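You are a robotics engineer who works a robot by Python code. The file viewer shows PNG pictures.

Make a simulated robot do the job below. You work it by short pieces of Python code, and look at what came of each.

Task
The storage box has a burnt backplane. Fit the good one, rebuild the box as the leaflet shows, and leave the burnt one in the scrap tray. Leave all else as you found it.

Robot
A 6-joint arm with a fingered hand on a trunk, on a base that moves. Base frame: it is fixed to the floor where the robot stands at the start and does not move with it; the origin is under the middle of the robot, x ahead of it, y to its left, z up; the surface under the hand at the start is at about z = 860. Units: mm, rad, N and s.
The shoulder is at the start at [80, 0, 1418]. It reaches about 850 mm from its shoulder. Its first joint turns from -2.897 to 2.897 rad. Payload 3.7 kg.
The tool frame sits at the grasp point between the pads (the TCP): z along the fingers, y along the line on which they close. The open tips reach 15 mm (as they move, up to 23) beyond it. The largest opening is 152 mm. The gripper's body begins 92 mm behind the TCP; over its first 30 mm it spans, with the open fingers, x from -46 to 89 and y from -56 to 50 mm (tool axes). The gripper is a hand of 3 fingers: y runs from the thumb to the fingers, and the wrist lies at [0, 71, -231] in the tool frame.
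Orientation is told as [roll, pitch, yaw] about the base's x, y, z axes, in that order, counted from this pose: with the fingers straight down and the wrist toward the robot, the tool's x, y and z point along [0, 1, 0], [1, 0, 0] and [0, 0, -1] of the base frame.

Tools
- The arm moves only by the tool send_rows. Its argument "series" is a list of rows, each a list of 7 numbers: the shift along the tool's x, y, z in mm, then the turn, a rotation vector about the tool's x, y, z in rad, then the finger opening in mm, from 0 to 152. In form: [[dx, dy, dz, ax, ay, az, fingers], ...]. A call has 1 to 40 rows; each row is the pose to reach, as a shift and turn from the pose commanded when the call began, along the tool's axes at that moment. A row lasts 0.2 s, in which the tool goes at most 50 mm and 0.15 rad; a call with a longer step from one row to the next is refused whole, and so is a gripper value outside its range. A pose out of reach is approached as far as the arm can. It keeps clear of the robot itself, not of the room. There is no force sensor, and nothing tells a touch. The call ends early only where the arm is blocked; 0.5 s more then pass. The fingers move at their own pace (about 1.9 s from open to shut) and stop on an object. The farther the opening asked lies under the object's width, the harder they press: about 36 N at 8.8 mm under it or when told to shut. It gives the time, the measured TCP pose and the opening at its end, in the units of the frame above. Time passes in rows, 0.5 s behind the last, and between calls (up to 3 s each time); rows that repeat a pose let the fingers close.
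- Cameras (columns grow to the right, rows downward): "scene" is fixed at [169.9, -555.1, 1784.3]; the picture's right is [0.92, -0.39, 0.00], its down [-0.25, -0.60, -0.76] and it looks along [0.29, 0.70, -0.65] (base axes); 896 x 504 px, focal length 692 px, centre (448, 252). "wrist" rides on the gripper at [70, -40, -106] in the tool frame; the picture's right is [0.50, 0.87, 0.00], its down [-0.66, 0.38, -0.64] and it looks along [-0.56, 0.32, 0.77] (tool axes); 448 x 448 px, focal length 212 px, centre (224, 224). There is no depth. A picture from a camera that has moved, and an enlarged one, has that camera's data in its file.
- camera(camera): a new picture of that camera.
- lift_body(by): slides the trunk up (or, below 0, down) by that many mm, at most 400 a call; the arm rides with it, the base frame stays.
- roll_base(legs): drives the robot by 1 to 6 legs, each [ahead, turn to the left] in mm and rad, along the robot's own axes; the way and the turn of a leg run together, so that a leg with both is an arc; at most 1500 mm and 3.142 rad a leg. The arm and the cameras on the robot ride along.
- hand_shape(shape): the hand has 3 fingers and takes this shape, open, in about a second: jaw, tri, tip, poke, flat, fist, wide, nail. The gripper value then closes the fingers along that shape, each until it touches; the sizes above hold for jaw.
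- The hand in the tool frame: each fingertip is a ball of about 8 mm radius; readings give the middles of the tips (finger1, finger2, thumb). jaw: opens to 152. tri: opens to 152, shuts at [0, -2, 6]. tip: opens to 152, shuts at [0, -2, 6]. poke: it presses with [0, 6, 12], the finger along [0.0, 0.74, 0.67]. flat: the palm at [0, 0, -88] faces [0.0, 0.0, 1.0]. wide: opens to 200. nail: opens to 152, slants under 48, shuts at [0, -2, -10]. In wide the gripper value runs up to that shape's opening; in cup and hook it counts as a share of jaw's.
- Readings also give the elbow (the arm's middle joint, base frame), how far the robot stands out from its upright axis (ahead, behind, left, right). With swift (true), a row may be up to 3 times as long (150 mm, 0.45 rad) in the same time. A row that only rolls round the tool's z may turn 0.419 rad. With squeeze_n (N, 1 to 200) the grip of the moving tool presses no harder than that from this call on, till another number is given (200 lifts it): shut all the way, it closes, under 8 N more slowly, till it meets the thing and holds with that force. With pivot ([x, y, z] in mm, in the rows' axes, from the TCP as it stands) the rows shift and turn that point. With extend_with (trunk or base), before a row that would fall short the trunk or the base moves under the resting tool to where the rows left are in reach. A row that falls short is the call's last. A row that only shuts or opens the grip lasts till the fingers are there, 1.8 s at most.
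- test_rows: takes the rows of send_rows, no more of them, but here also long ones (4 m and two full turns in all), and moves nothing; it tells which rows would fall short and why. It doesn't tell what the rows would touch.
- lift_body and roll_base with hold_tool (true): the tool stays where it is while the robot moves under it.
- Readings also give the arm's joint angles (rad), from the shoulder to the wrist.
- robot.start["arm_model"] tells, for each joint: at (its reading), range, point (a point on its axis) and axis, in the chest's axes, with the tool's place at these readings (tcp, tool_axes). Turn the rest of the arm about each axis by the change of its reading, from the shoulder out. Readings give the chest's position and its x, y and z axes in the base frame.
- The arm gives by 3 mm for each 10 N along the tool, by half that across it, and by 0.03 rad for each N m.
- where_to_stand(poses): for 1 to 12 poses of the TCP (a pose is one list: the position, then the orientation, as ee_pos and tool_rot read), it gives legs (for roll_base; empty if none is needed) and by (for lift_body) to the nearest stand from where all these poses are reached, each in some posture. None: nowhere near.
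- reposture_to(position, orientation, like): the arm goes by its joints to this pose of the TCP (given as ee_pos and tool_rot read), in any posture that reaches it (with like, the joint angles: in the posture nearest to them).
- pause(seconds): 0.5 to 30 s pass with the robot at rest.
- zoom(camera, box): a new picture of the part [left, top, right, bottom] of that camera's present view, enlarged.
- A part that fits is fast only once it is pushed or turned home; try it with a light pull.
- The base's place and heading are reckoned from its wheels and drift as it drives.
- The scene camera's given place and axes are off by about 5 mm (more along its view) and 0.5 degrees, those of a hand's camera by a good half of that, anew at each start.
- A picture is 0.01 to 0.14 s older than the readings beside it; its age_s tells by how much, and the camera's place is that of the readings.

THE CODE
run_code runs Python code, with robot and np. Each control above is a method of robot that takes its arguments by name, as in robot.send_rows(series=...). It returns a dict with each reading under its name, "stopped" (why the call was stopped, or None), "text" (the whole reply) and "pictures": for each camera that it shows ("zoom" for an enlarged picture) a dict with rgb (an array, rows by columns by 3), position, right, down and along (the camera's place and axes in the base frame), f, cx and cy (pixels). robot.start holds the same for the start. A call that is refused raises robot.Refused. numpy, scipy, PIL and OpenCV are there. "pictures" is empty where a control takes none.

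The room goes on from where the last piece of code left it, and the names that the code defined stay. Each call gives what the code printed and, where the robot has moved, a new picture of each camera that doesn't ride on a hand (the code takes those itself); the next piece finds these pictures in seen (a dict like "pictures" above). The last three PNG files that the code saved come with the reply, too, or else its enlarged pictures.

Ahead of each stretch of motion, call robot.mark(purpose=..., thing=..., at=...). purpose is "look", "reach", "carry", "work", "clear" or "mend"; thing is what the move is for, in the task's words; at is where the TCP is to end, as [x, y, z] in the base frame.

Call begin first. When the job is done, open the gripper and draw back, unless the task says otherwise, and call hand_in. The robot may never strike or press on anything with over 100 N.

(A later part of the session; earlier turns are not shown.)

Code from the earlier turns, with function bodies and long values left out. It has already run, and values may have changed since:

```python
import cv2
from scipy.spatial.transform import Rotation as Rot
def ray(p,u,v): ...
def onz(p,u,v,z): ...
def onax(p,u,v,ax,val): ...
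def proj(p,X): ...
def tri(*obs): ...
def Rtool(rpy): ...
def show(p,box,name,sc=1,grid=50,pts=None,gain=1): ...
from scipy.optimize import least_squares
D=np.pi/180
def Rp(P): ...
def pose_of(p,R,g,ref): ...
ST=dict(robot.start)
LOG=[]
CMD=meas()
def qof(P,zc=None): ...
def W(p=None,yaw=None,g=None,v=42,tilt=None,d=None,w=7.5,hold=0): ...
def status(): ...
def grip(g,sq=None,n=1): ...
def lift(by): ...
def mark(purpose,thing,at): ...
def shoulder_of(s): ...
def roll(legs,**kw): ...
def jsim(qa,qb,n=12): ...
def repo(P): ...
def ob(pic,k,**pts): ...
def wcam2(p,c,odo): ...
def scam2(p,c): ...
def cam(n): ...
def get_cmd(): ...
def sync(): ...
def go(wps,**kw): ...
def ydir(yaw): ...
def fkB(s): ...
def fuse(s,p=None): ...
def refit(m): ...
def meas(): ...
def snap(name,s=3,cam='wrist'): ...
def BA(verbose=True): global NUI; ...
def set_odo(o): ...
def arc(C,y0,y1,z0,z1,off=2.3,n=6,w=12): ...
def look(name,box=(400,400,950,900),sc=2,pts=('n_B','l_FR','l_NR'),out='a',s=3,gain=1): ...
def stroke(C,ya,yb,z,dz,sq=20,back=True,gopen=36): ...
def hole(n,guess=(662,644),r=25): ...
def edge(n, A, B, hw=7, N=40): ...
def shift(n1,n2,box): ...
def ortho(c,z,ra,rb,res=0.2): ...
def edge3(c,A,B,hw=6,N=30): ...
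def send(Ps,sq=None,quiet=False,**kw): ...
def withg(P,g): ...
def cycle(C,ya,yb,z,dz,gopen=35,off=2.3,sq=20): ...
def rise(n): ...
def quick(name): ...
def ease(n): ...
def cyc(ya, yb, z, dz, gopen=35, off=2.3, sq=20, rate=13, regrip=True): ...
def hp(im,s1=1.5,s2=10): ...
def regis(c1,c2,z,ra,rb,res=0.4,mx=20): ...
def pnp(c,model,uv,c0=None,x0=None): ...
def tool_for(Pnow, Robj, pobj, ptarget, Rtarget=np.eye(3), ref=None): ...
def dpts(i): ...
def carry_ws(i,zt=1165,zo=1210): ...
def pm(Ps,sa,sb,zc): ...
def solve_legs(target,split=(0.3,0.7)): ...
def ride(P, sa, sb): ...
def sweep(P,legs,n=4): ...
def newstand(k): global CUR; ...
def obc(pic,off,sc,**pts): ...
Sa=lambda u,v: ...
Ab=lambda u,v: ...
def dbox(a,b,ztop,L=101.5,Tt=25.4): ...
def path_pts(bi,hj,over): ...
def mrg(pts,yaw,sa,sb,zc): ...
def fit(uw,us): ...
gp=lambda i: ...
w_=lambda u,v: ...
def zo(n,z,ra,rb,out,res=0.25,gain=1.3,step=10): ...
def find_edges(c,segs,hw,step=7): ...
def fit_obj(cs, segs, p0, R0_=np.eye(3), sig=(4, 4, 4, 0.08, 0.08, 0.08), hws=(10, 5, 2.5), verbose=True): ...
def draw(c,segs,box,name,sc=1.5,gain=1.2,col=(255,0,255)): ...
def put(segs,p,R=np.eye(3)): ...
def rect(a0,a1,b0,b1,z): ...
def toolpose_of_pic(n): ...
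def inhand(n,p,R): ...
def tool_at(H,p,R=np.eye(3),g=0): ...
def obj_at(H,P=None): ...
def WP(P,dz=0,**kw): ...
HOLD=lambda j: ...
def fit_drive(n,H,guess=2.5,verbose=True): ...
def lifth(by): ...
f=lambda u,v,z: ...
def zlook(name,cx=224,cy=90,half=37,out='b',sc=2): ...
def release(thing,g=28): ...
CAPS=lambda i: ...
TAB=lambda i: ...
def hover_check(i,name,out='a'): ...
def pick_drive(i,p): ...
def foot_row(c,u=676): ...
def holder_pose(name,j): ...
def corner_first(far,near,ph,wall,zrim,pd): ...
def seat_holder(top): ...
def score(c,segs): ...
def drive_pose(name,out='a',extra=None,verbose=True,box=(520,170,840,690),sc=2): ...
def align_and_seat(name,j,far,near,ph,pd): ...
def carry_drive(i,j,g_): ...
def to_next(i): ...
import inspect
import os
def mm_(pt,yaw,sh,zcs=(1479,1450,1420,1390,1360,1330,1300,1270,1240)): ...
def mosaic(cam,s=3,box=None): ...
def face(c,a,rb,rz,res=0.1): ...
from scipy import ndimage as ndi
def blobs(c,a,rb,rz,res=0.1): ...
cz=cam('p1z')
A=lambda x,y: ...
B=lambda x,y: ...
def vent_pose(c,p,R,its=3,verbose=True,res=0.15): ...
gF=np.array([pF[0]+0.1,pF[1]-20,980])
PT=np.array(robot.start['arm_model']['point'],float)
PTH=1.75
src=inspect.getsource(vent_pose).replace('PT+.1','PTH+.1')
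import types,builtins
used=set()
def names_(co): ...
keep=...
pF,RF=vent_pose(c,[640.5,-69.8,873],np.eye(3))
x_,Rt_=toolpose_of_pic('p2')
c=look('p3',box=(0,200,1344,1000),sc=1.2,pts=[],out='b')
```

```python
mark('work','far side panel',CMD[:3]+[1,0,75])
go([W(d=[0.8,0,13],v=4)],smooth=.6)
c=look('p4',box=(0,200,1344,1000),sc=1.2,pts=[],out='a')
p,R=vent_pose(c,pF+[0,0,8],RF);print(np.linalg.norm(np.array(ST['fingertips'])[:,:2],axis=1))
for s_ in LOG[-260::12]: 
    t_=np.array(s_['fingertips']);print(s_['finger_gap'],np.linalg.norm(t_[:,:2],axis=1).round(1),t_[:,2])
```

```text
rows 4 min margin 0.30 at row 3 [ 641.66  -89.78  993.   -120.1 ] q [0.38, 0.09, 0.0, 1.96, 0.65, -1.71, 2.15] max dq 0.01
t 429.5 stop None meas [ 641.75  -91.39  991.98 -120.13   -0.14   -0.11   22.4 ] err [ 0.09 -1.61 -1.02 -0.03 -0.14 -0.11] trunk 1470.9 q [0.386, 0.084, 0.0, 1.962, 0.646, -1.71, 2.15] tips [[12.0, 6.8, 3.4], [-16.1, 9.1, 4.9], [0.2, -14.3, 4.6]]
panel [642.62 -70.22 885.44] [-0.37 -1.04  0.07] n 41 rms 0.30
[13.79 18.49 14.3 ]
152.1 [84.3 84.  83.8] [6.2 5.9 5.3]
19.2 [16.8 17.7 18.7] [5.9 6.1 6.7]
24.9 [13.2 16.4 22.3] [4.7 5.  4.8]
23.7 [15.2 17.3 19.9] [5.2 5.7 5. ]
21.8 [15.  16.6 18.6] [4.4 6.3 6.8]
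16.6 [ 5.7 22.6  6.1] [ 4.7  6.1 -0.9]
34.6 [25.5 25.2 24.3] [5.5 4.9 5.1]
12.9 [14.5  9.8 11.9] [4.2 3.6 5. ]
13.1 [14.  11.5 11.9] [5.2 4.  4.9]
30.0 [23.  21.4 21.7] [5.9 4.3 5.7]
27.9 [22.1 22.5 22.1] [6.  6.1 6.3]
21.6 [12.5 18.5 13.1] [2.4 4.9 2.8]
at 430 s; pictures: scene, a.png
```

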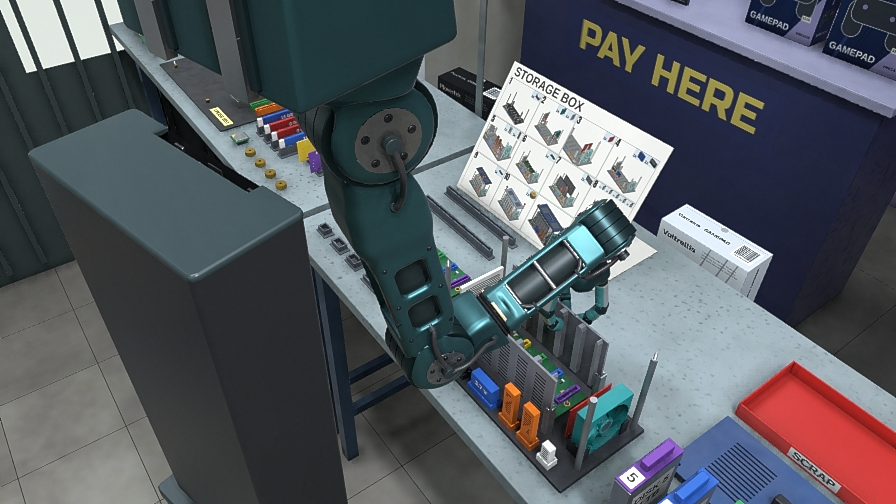

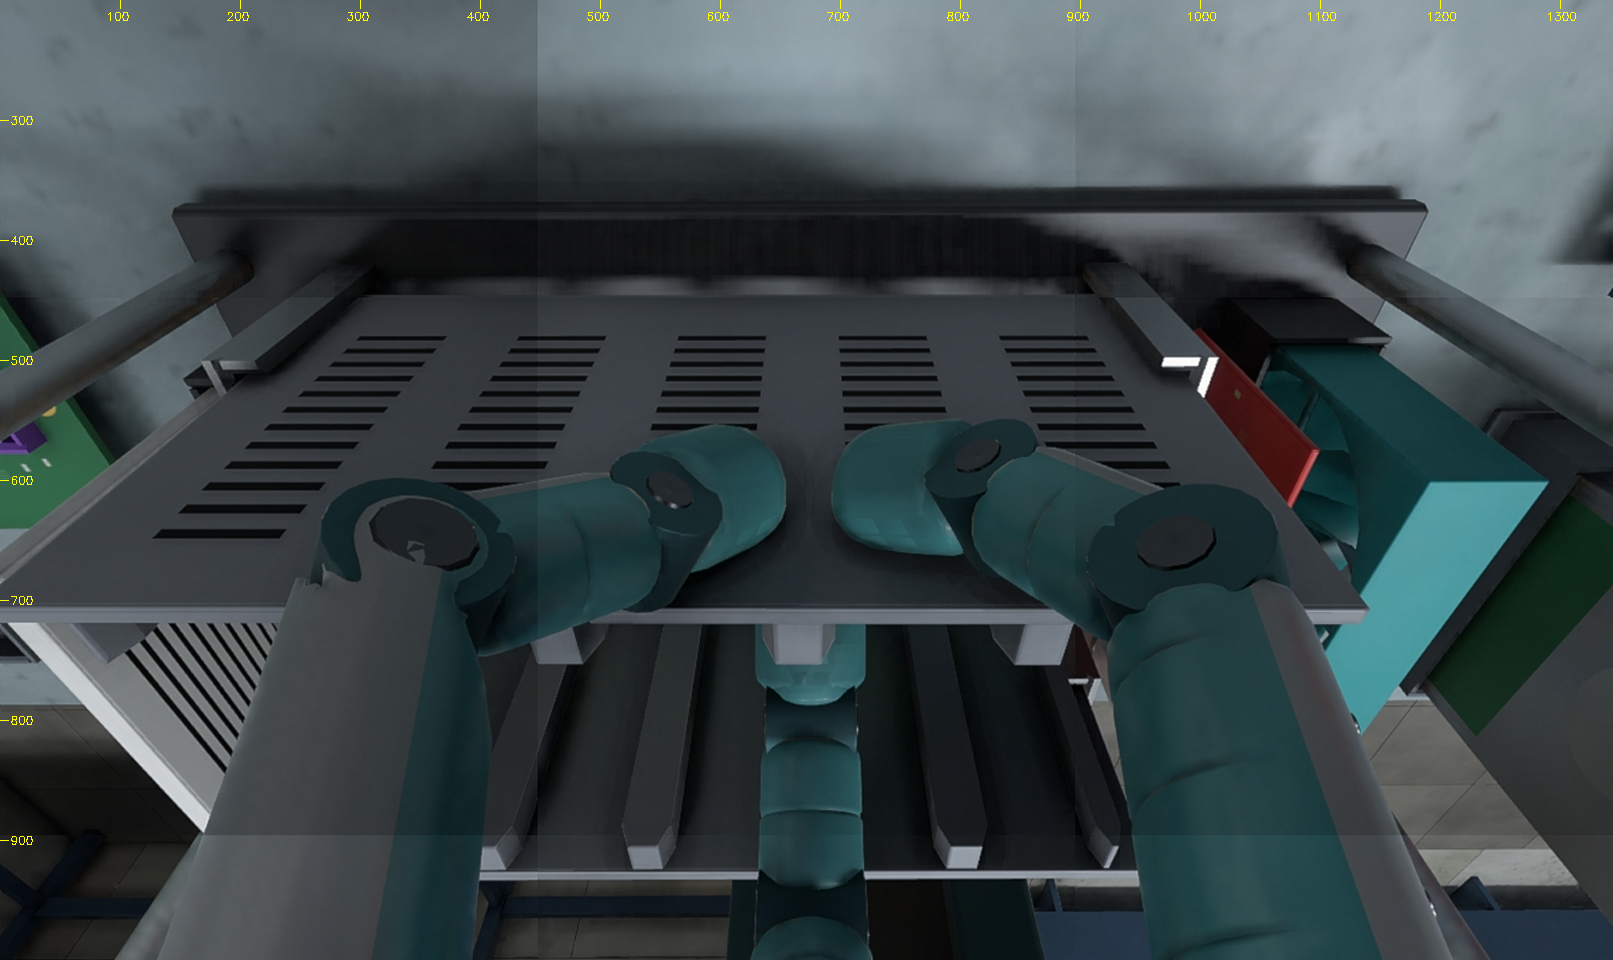

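```python
cS=cam('S3')
LT=[onax(cS,2060,246,1,436),onax(cS,2694,592,1,16),onz(cS,1828,745,865),onz(cS,2372,1156,865)];print(np.round(LT))
mark('carry','far side panel',[791,290,971])
ws=[W([641.9,-89.6,1030],v=10),W([642.2,-89.6,1056],v=12),W([690,-92,1090],v=24),W([735,-40,1112],v=32),W([775,150,1121],v=36),W([788,275,1121],v=26),W([788.5,290.5,1121],v=10,hold=.5)]
Ps=go(ws,dry=True,smooth=2)
print(Ps[:,:3].round())
assert LT[0][0]>930
go(ws,smooth=2)
c=look('p5',box=(0,0,1344,1000),sc=1.1,pts=[(791,198,882),(791,422,882),(731,198,882),(731,422,882)],out='a')
x_,Rt_=toolpose_of_pic('p5')
p,R=vent_pose(c,x_+[1,21,-106.5],Rot.from_rotvec([0,-1.5*D,0]).as_matrix());print(np.linalg.norm(np.array(ST['fingertips'])[:,:2],axis=1),p-x_)
```

```text
[[ 973.  436. 1123.]
 [ 981.   16. 1122.]
 [ 821.  430.  865.]
 [ 830.   11.  865.]]
rows 25 min margin 0.07 at row 8 [ 682.93  -88.94 1084.47 -120.1 ] q [0.36, 0.32, 0.0, 2.02, 0.69, -1.93, 2.36] max dq 0.12
every row is in reach
fingertips at the last pose, as now bent (base frame): [[702.0, 459.0, 1117.0], [675.0, 465.0, 1116.0], [697.0, 483.0, 1117.0]]
[[ 642.  -90.  996.]
 [ 642.  -90. 1003.]
 [ 642.  -90. 1013.]
 [ 642.  -90. 1023.]
 [ 642.  -90. 1034.]
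 [ 642.  -90. 1045.]
 [ 648.  -90. 1058.]
 [ 663.  -91. 1071.]
 [ 683.  -89. 1084.]
 [ 703.  -76. 1096.]
 [ 722.  -54. 1105.]
 [ 736.  -26. 1112.]
 [ 745.    8. 1114.]
 [ 752.   43. 1116.]
 [ 760.   78. 1118.]
 [ 767.  113. 1119.]
 [ 773.  145. 1120.]
 [ 777.  174. 1121.]
 [ 780.  200. 1121.]
 [ 783.  225. 1121.]
 [ 785.  251. 1121.]
 [ 787.  272. 1121.]
 [ 788.  285. 1121.]
 [ 788.  290. 1121.]
 [ 788.  290. 1121.]]
rows 25 min margin 0.07 at row 8 [ 682.93  -88.94 1084.47 -120.1 ] q [0.36, 0.32, 0.0, 2.02, 0.69, -1.93, 2.36] max dq 0.12
t 435.0 stop None meas [ 788.31  289.74 1119.54 -120.15   -0.07    0.05   21.8 ] err [-0.19 -0.76 -1.46 -0.05 -0.07  0.05] trunk 1470.9 q [-0.396, 0.984, 0.0, 0.866, 0.279, -1.21, 2.716] tips [[9.5, 6.0, 2.9], [-17.3, 10.6, 5.2], [-0.1, -13.6, 3.0]]
panel [ 791.45  297.47 1010.87] [-7.58 -2.52 -1.21] n 42 rms 0.23
[11.24 20.29 13.6 ] [   3.32    7.81 -108.79]
at 435 s; pictures: scene, a.png
```

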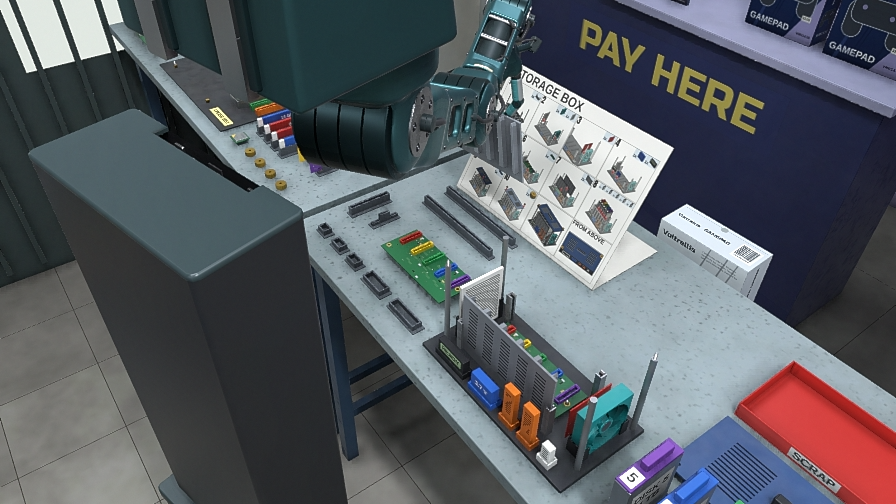

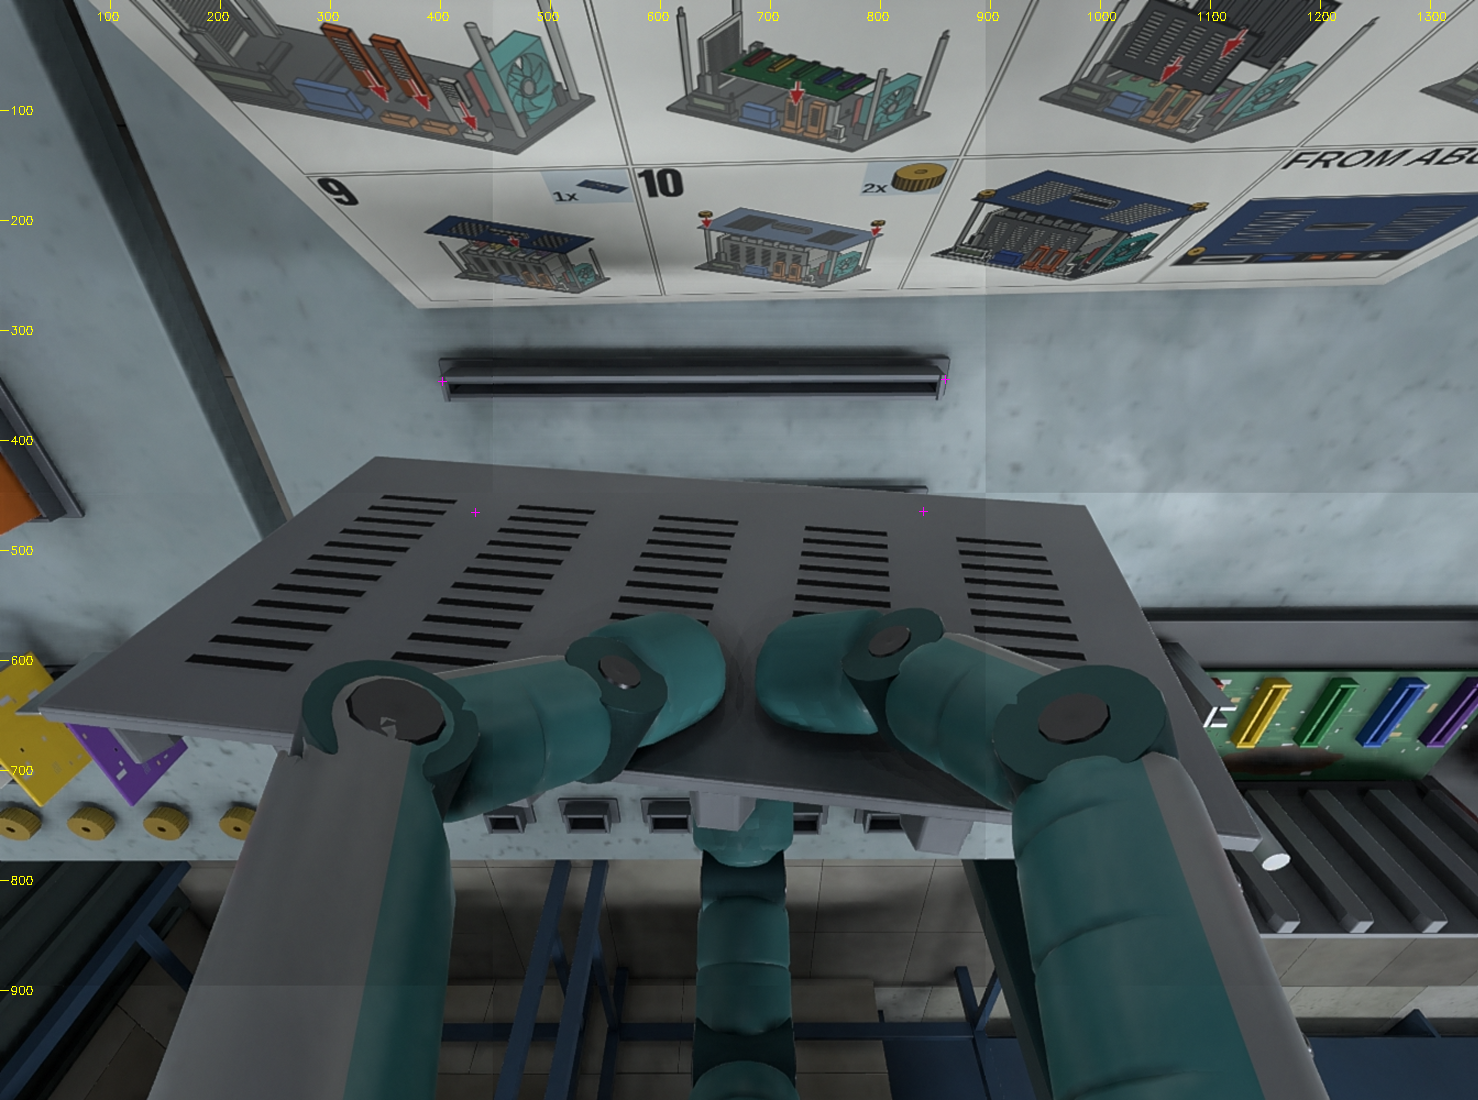

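```python
snap('p5b',3);p,R=vent_pose(cam('p5b'),p,R);x_,Rt_=toolpose_of_pic('p5b');H=inhand('p5b',p,R)
Rt=Rot.from_rotvec([-1.5*D,-0.3*D,0]).as_matrix()
P=tool_at(H,[791,307,1013],Rt,16);print(P,qof(P))
go([W(g=16),WP(P,v=6,w=2.5,hold=.4)],sq=22,smooth=1)
c=look('p6',box=(0,0,1344,1000),sc=1.1,pts=[(791,198,882),(791,422,882),(731,198,882),(731,422,882)],out='a')
p,R=vent_pose(c,*obj_at(H));print(np.linalg.norm(np.array(ST['fingertips'])[:,:2],axis=1))
H=inhand('p6',p,R);print(H[0],Rot.from_matrix(Rtool([0,0,-120*D])@H[1]).as_rotvec()/D)
```

```text
panel [ 791.46  297.46 1010.89] [-7.58 -2.52 -1.22] n 42 rms 0.23
[ 792.18  287.71 1120.37 -118.8     5.99    2.41   16.  ] (array([-0.34,  0.97,  0.  ,  0.89,  0.42, -1.2 ,  2.67]), np.float64(0.31368551013676776))
rows 5 min margin 0.29 at row 0 [ 788.78  290.28 1120.95 -120.  ] q [-0.39, 0.99, 0.0, 0.87, 0.29, -1.21, 2.71] max dq 0.05
t 436.5 stop None meas [ 792.45  286.41 1119.91 -118.79    5.96    2.57   21.7 ] err [ 0.27 -1.3  -0.46  0.01 -0.03  0.16] trunk 1470.9 q [-0.34, 0.965, 0.0, 0.883, 0.426, -1.199, 2.663] tips [[7.2, 4.5, 0.7], [-17.3, 10.6, 5.2], [0.7, -9.4, 1.2]]
panel [ 792.65  309.9  1014.71] [ 1.16 -1.6  -1.68] n 42 rms 0.26
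[ 8.49 20.29  9.43]
[ -1.42 -13.34 107.08] [-4.79 -4.25 -2.63]
at 437 s; pictures: scene, a.png
```

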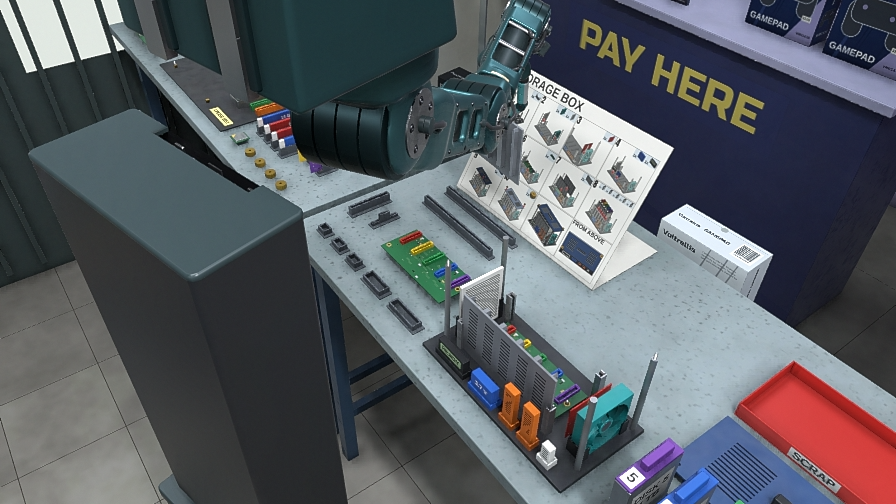

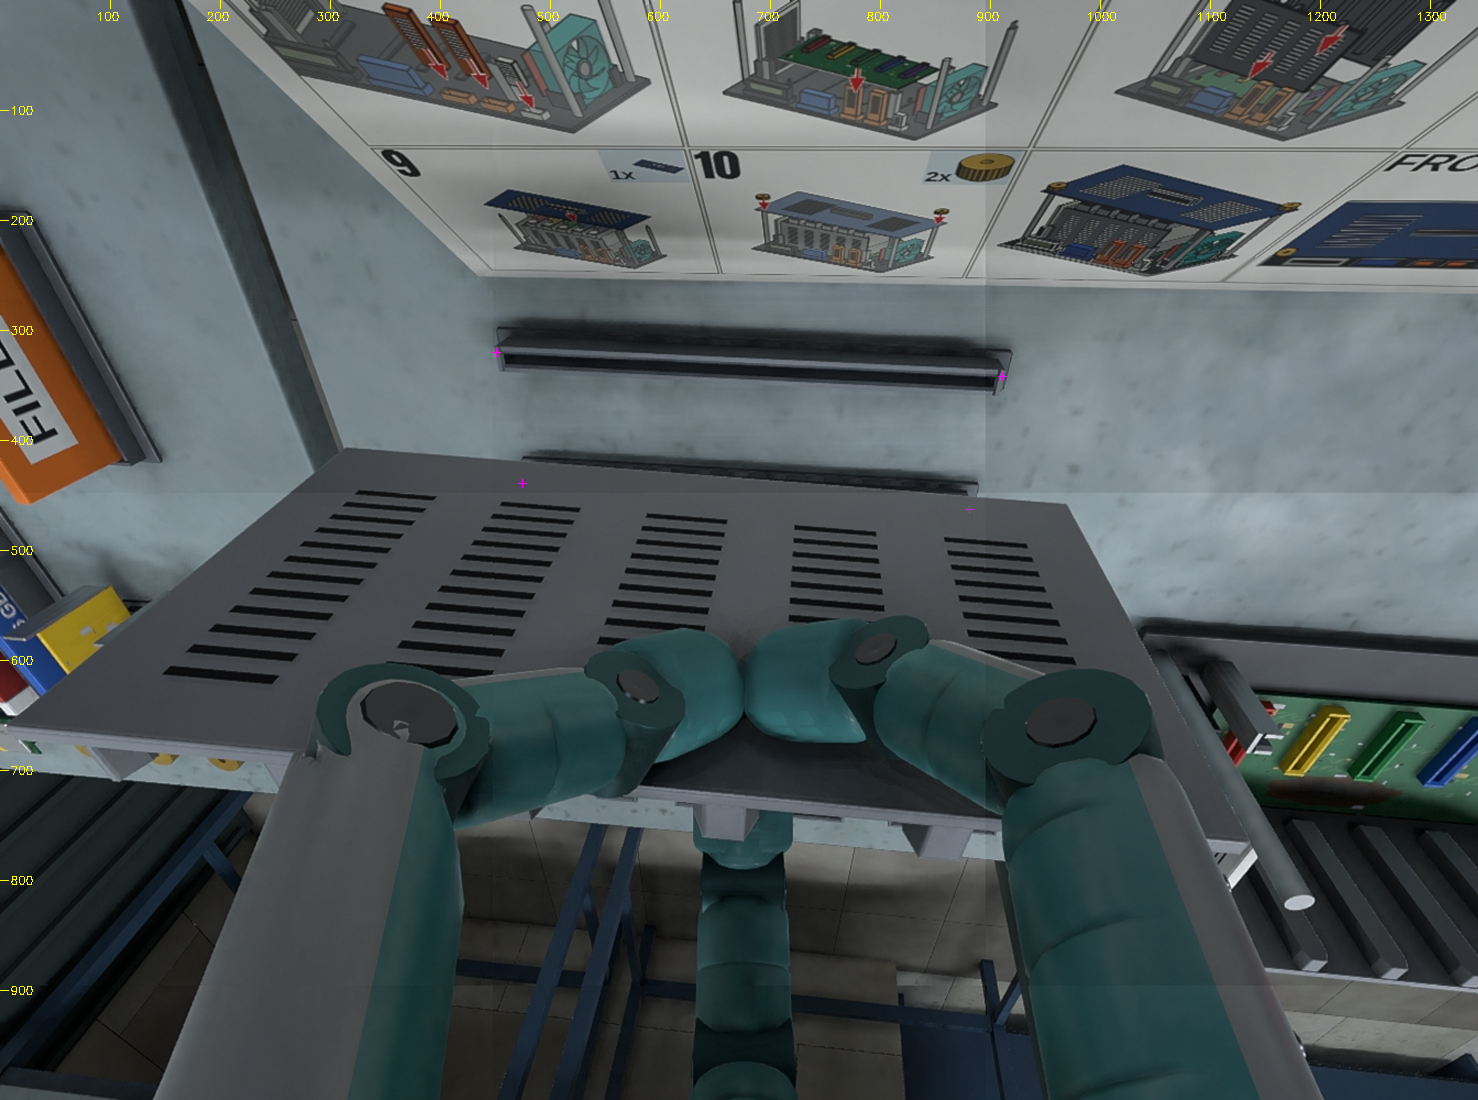

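```python
mark('carry','far side panel',[791,288,971])
lift(-119)
snap('p7',6);c=cam('p7')
p,R=vent_pose(c,*obj_at(H));H=inhand('p7',p,R)
show(c,(500,700,2000,1250),'a',sc=1.1,grid=100,gain=1.5)
show(c,(520,780,860,1020),'b',sc=4,grid=50,gain=1.7)
show(c,(1660,860,2000,1100),'c',sc=4,grid=50,gain=1.7)
```

```text
t 438.4 stop None meas [ 792.69  287.01 1003.29 -118.84    6.      2.49   21.6 ] err [ 0.52 -0.7   1.92 -0.04  0.01  0.08] trunk 1352.5 q [-0.34, 0.969, 0.0, 0.887, 0.424, -1.204, 2.667] tips [[7.2, 4.5, 0.7], [-18.4, 10.1, 5.7], [0.7, -9.4, 1.2]]
panel [792.9  310.24 897.92] [ 1.15 -1.77 -1.7 ] n 42 rms 0.81
at 438 s; pictures: scene, a.png, b.png, c.png
```

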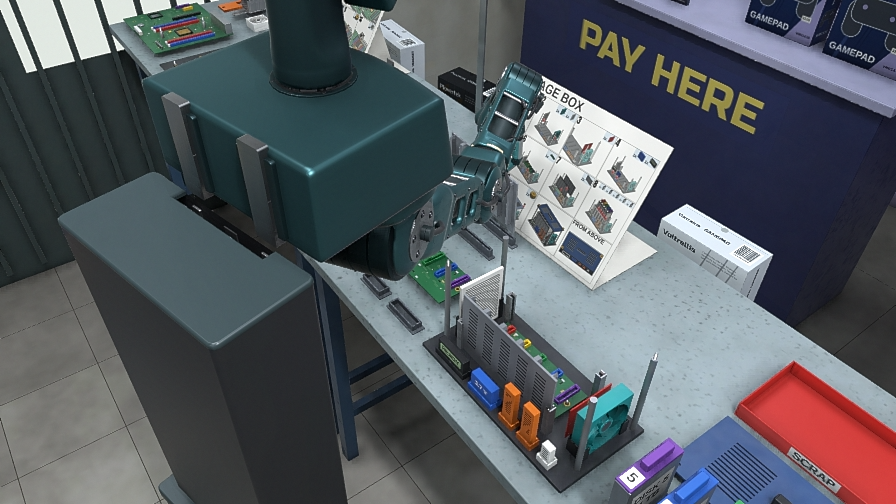

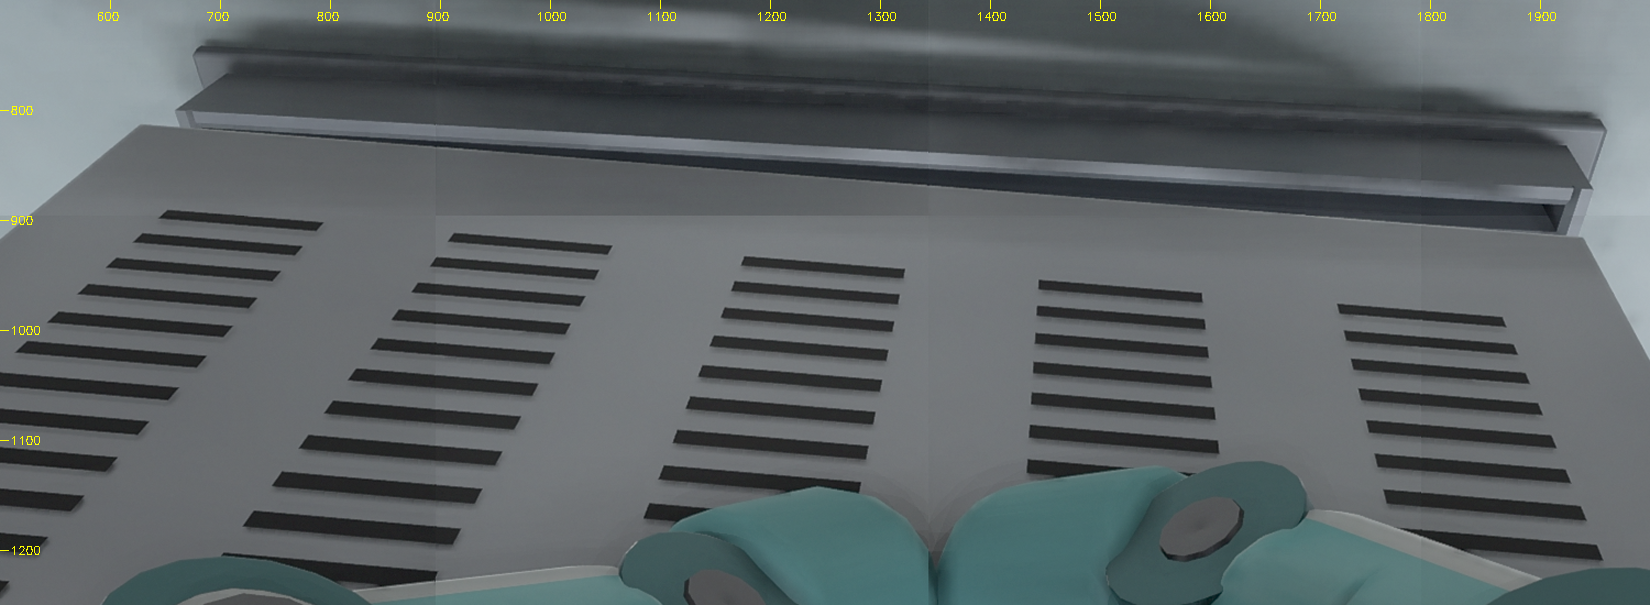

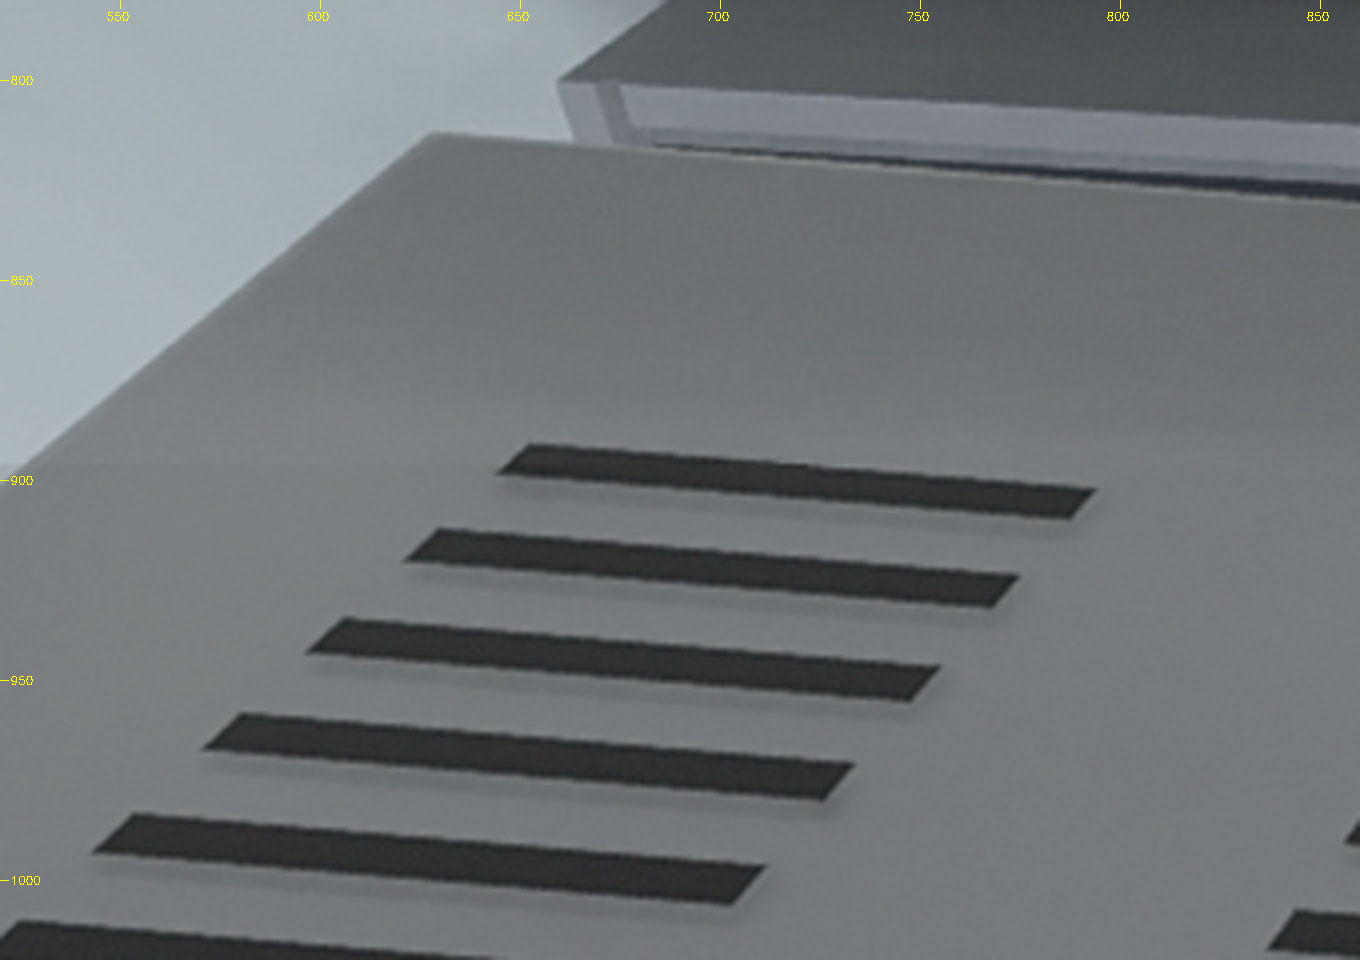

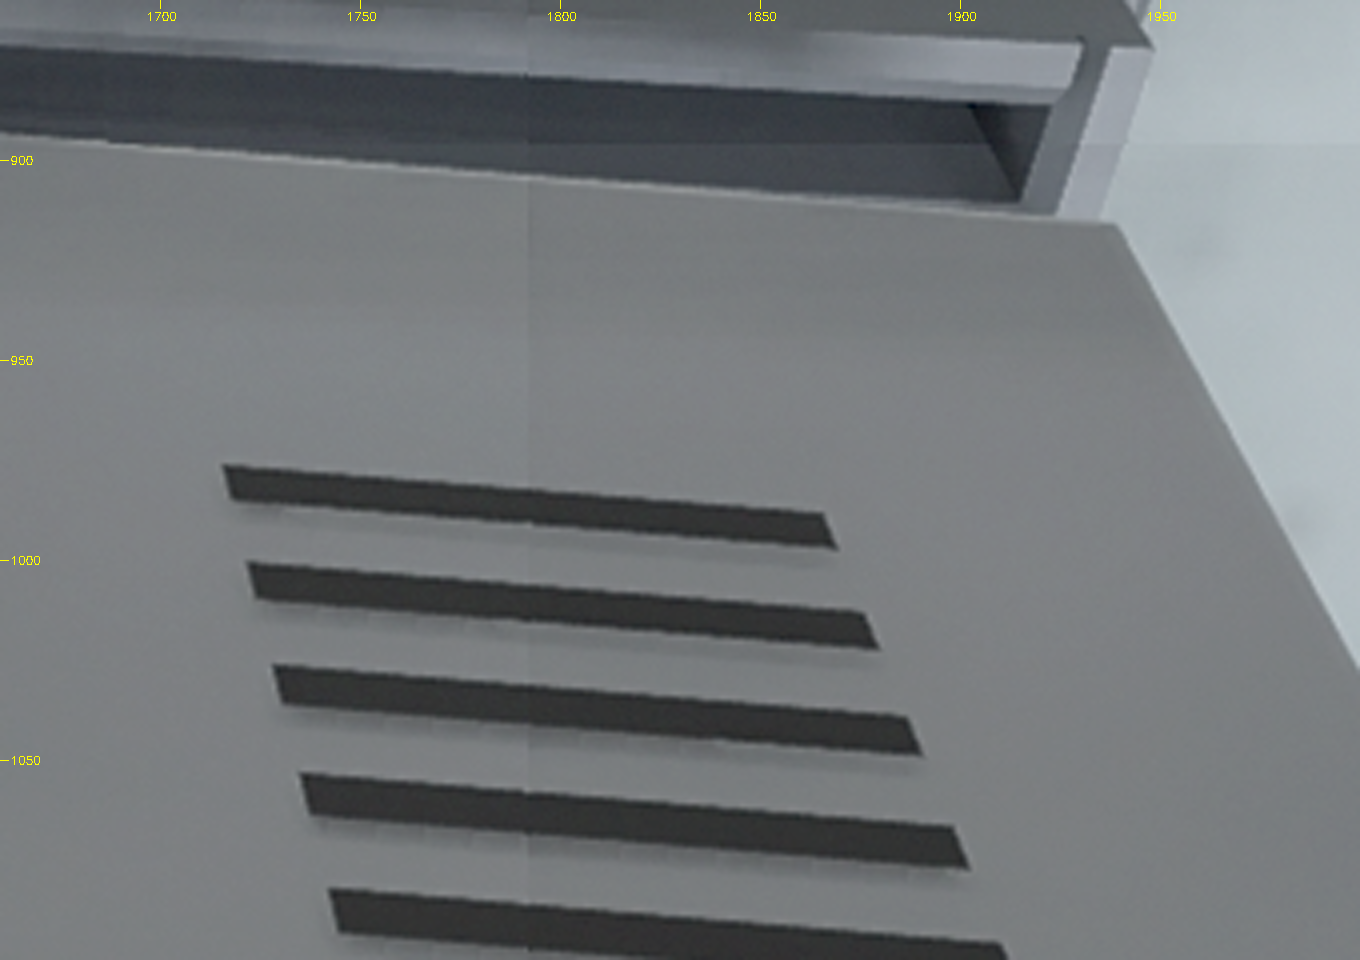

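```python
c5=cam('S5');Cs=lambda x,y:(2500+x/2.4,1080+y/2.4)
Bp=lambda x,y:(520+x/4,780+y/4);Cp=lambda x,y:(1660+x/4,860+y/4)
print(tri((c,*Bp(556,80)),(c5,*Cs(485,74))),tri((c,*Cp(1153,48)),(c5,*Cs(1430,834))))
for z in (882,883,884):
    print(z,[onz(c,*uv,z)[:2].round(2).tolist() for uv in (Bp(556,80),Cp(1153,48),Cp(1111,47),Cp(1068,88))],[onz(c5,*uv,z)[:2].round(1).tolist() for uv in (Cs(485,74),Cs(1430,834),Cs(429,99),Cs(1372,858))])
print('chamfer foot',[onz(c,*uv,881.5)[:2].round(2).tolist() for uv in (Cp(1053,104),Cp(1020,200))])
def on_panel(c,uv,p,R,x=PTH):
    o,d=ray(c,*uv);o=R.T@(o-p);d=R.T@d;return o+d*(x-o[0])/d[0]
print('BL',on_panel(c,Bp(430,132),p,R),'BR',on_panel(c,Cp(1117,224),p,R))
for n in ('p5','p6'):
    cc=cam(n);print(n,fit_obj(cc,rect(-5.1,5.1,-111.5,111.5,0),[790,310,883],sig=(3,3,4,1e-4,1e-4,.01),hws=(6,3,2))[0])
show(cam('p5'),(380,300,500,390),'a',sc=8,grid=10,gain=1.7);show(cam('p5'),(790,300,910,390),'b',sc=8,grid=10,gain=1.7);os.remove('c.png')
```

```text
(array([794.65, 421.37, 884.47]), array([0.83, 0.83])) (array([794.24, 197.66, 882.9 ]), array([0.64, 0.64]))
882 [[793.27, 423.95], [793.44, 197.78], [793.38, 199.49], [791.56, 200.67]] [[796.6, 422.9], [795.4, 198.0], [785.6, 422.7], [785.3, 198.7]]
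883 [[793.66, 423.29], [793.82, 198.15], [793.77, 199.84], [791.95, 201.02]] [[795.7, 421.8], [794.6, 197.1], [784.7, 421.5], [784.5, 197.9]]
884 [[794.04, 422.64], [794.21, 198.51], [794.15, 200.2], [792.34, 201.37]] [[794.9, 420.7], [793.8, 196.3], [783.9, 420.4], [783.7, 197.0]]
chamfer foot [[790.64, 200.89], [786.42, 200.95]]
BL [  1.75 108.17   0.07] BR [   1.75 -108.49   -0.21]
fit [787.95 310.8  879.92] rot [-0.   -0.   -0.03] n 56 inl 0.25 med 1.44
p5 [787.95 310.8  879.92]
fit [788.33 310.21 879.94] rot [-0. -0.  0.] n 56 inl 0.38 med 1.10
p6 [788.33 310.21 879.94]
at 438 s; pictures: a.png, b.png
```

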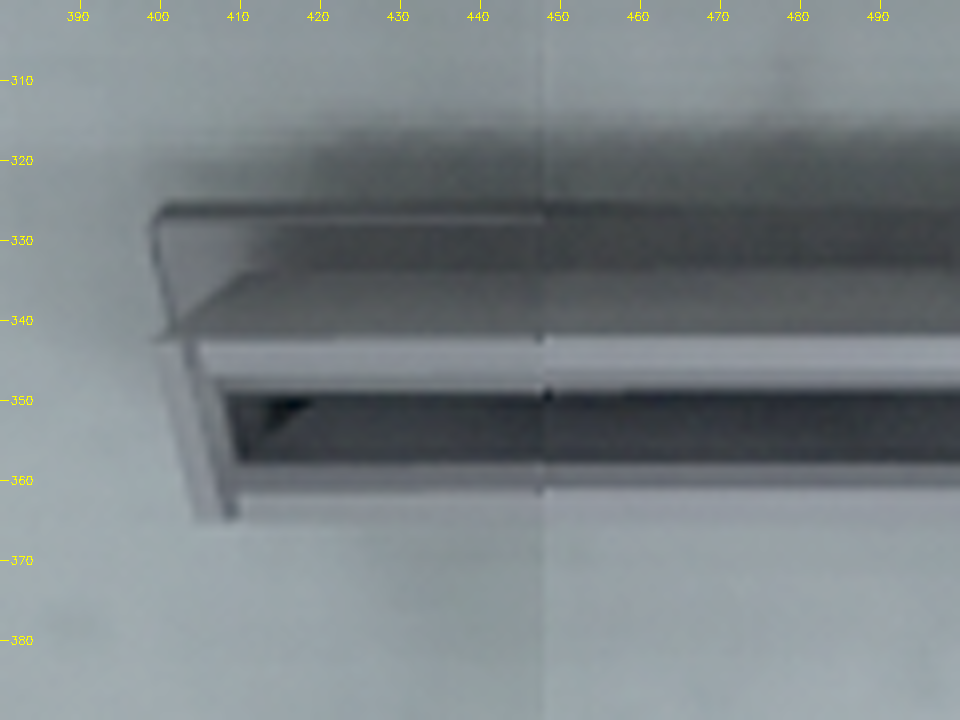

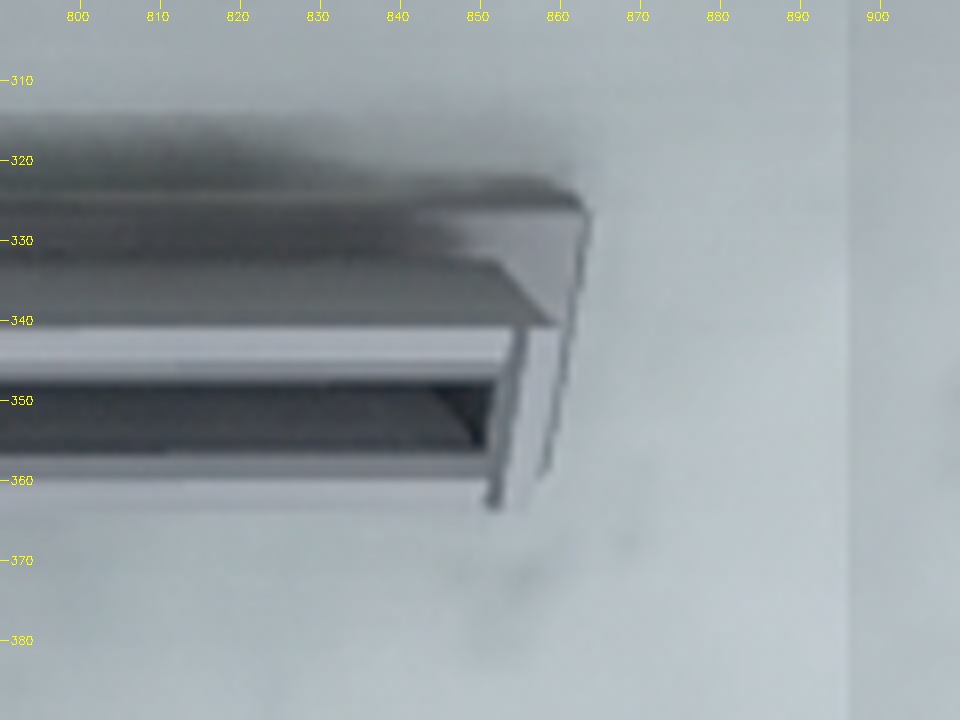

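```python
PL=108.25
def adjust(p,R,pt,Rt,**kw):
    # new commanded pose which moves the held thing from (p,R) to (pt,Rt), relative to the present command
    dR=Rt@R.T;return pose_of(np.array(pt,float)+dR@(CMD[:3]-p),dR@Rp(CMD),CMD[6],CMD[3])
rvd=lambda x,y,z:Rot.from_rotvec(np.array([x,y,z])*D).as_matrix()
def rail_pose(c,p0,box=None,out=None):
    sg=[[(5.15,-108,0),(5.15,108,0)],[(1,111.7,0),(4.6,111.7,0)],[(1,-111.7,0),(4.6,-111.7,0)],[(2.15,-100,-1.3),(2.15,100,-1.3)]]
    pr,Rr=fit_obj(c,sg,p0,sig=(2,2,.01,1e-4,1e-4,.005),hws=(8,4,3))
    if out: draw(c,put(sg,pr,Rr),box,out,sc=1.1,gain=1.5)
    return pr,Rr
r2,Rr=rail_pose(c,[789.15,310.5,884.5])
P=adjust(p,R,[r2[0],r2[1]+0.3,884.5+3+2.5],Rr@rvd(1.3,-0.6,0));print(P,qof(P))
go([WP(P,dz=2,v=4,w=1),WP(P,v=2.5,hold=.4)],smooth=1)
snap('p8',6);c=cam('p8')
p,R=vent_pose(c,*obj_at(H));H=inhand('p8',p,R)
r2,Rr=rail_pose(c,r2,(500,700,2000,1250),'a')
print('corners',[(Rr.T@(p+R@[0,y,0]-r2)).round(2) for y in (-PL,PL)])
```

```text
fit [789.08 310.25 884.5 ] rot [0.   0.   0.03] n 55 inl 0.95 med 0.24
[ 791.12  287.79  993.38 -117.04    6.03    3.74   16.  ] (array([-0.33,  0.99,  0.  ,  0.81,  0.47, -1.18,  2.61]), np.float64(0.243686252549154))
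rows 5 min margin 0.24 at row 4 [ 791.12  287.79  993.38 -117.04] q [-0.33, 0.99, 0.0, 0.81, 0.47, -1.18, 2.61] max dq 0.02
t 439.7 stop None meas [ 790.24  288.37  995.5  -116.96    6.08    3.52   21.6 ] err [-0.88  0.57  2.12  0.08  0.05 -0.22] trunk 1352.5 q [-0.337, 0.977, 0.0, 0.838, 0.461, -1.19, 2.621] tips [[7.2, 4.5, 0.7], [-18.4, 10.1, 5.7], [0.7, -9.4, 1.2]]
panel [788.51 311.93 890.01] [ 1.45 -1.    0.04] n 42 rms 0.82
fit [788.61 310.58 884.5 ] rot [0.   0.   0.04] n 53 inl 0.98 med 0.20
corners [array([  -0.06, -106.86,    2.78]), array([ -0.12, 109.57,   8.24])]
at 440 s; pictures: scene, a.png
```

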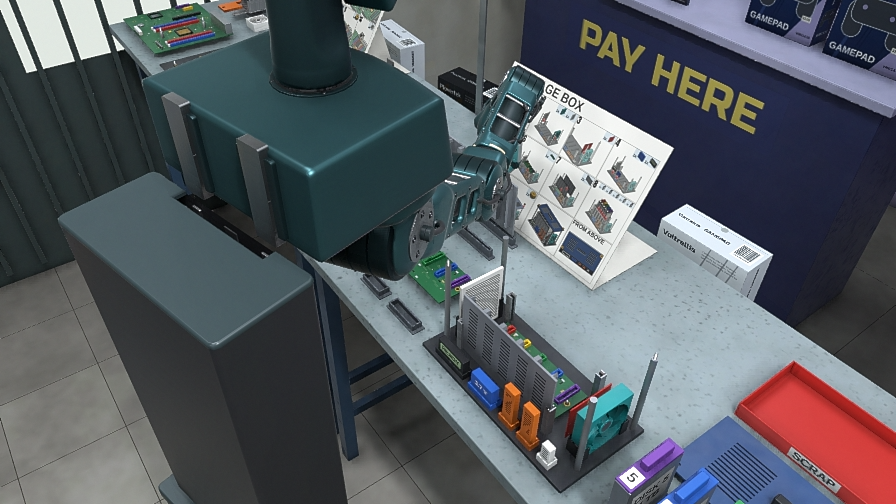

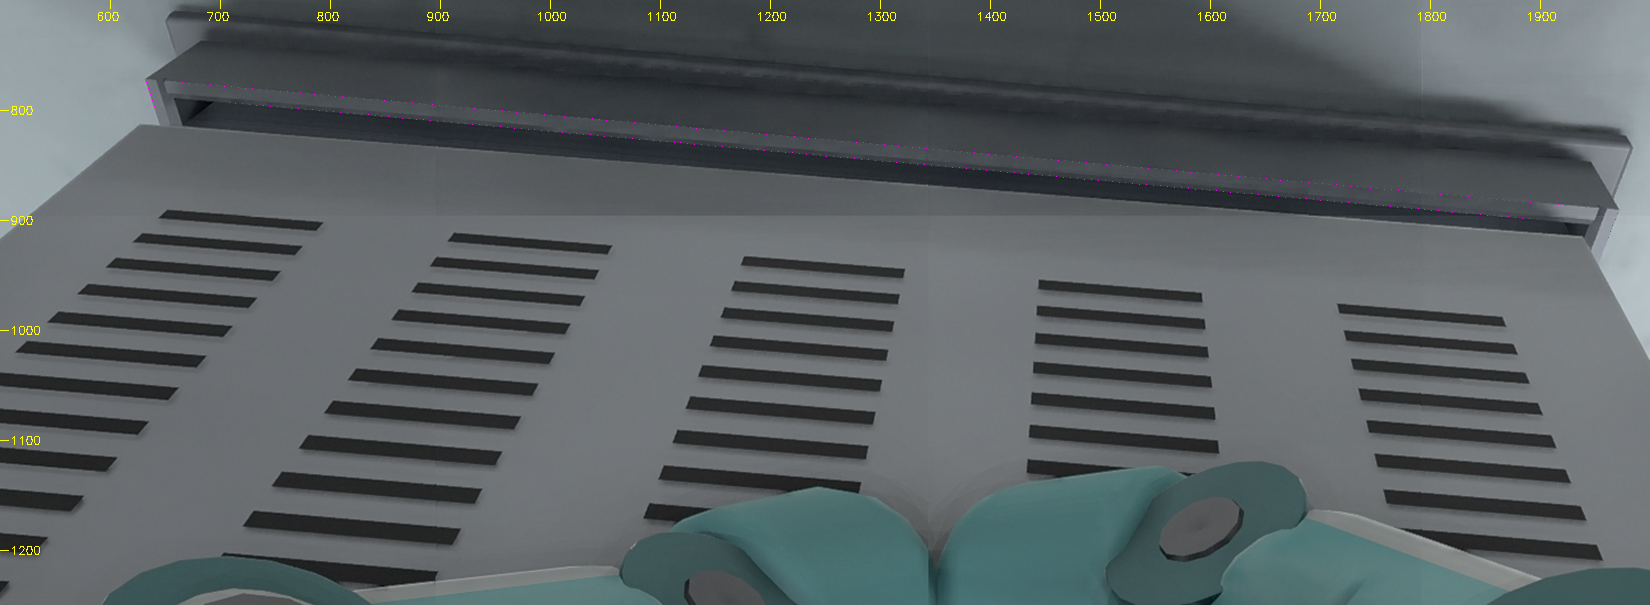

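```python
P1=adjust(p,R,p+[0,0,-5.3],R)
P2=adjust(p,R,p+[0,-1.9,-6.2],R)
P3=adjust(p,R,p+[0,-1.6,-13],Rr@rvd(0.6,-0.7,0))
go([WP(P1,v=3),WP(P2,v=2),WP(P3,v=3,hold=.2)],smooth=.8)
snap('p9',3);c=cam('p9')
p,R=vent_pose(c,*obj_at(H));H=inhand('p9',p,R)
r2b,Rrb=rail_pose(c,r2,(200,330,1100,700),'a')
cs=[(Rrb.T@(p+R@[0,y,0]-r2b)).round(2) for y in (-PL,PL)];print('corners',cs)
```

```text
rows 7 min margin 0.19 at row 6 [ 791.66  287.72  980.71 -117.1 ] q [-0.34, 1.0, 0.0, 0.74, 0.46, -1.14, 2.59] max dq 0.03
t 441.5 stop None meas [ 791.65  287.5   982.64 -117.04    5.15    4.19   21.6 ] err [-0.01 -0.22  1.92  0.07 -0.04  0.15] trunk 1352.5 q [-0.337, 1.0, 0.0, 0.747, 0.463, -1.147, 2.597] tips [[8.5, 3.6, 1.0], [-18.4, 10.1, 5.7], [0.7, -9.4, 1.2]]
panel [788.64 310.53 877.42] [ 1.02 -0.24  0.06] n 42 rms 0.22
fit [787.88 311.14 884.5 ] rot [ 0.   -0.    0.61] n 54 inl 0.52 med 0.98
corners [array([  -0.29, -108.85,   -9.  ]), array([  1.78, 107.61,  -5.16])]
at 441 s; pictures: scene, a.png
```

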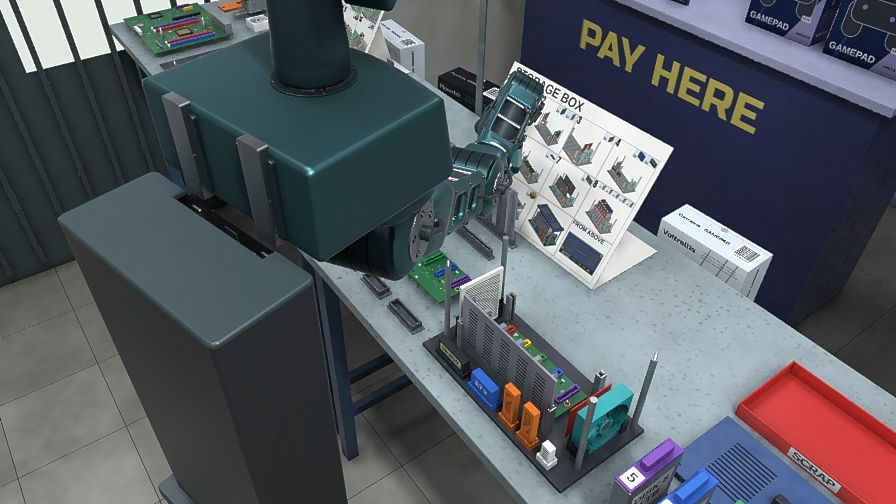

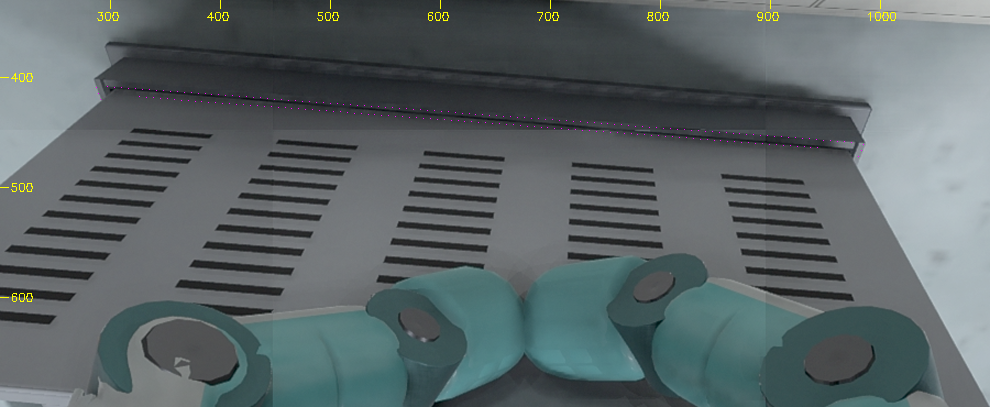

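```python
P=adjust(p,R,[788.7,310.6,864.3],Rr@rvd(0,-0.2,0));print(P,qof(P))
go([WP(P,v=4,hold=.2)],smooth=.8)
snap('p10',3);c=cam('p10')
p,R=vent_pose(c,*obj_at(H));show(c,(0,330,1344,800),'a',sc=1.1,grid=100,gain=1.4)
RAIL2=np.array([788.8,310.5,884.5])
```

```text
[ 791.78  289.63  967.98 -117.2     4.17    4.06   16.  ] (array([-0.35,  1.02,  0.  ,  0.65,  0.46, -1.08,  2.57]), np.float64(0.1268641105520396))
rows 5 min margin 0.13 at row 4 [ 791.78  289.63  967.98 -117.2 ] q [-0.35, 1.02, 0.0, 0.65, 0.46, -1.08, 2.57] max dq 0.02
t 442.8 stop None meas [ 790.52  288.75  970.91 -117.15    4.31    4.18   21.6 ] err [-1.26 -0.88  2.93  0.05  0.14  0.11] trunk 1352.5 q [-0.346, 1.012, 0.0, 0.677, 0.457, -1.1, 2.58] tips [[8.5, 3.6, 1.0], [-18.4, 10.1, 5.7], [-0.2, -8.9, 0.8]]
panel [788.3  310.07 865.28] [ 0.   -0.76  0.05] n 43 rms 0.33
at 443 s; pictures: scene, a.png
```

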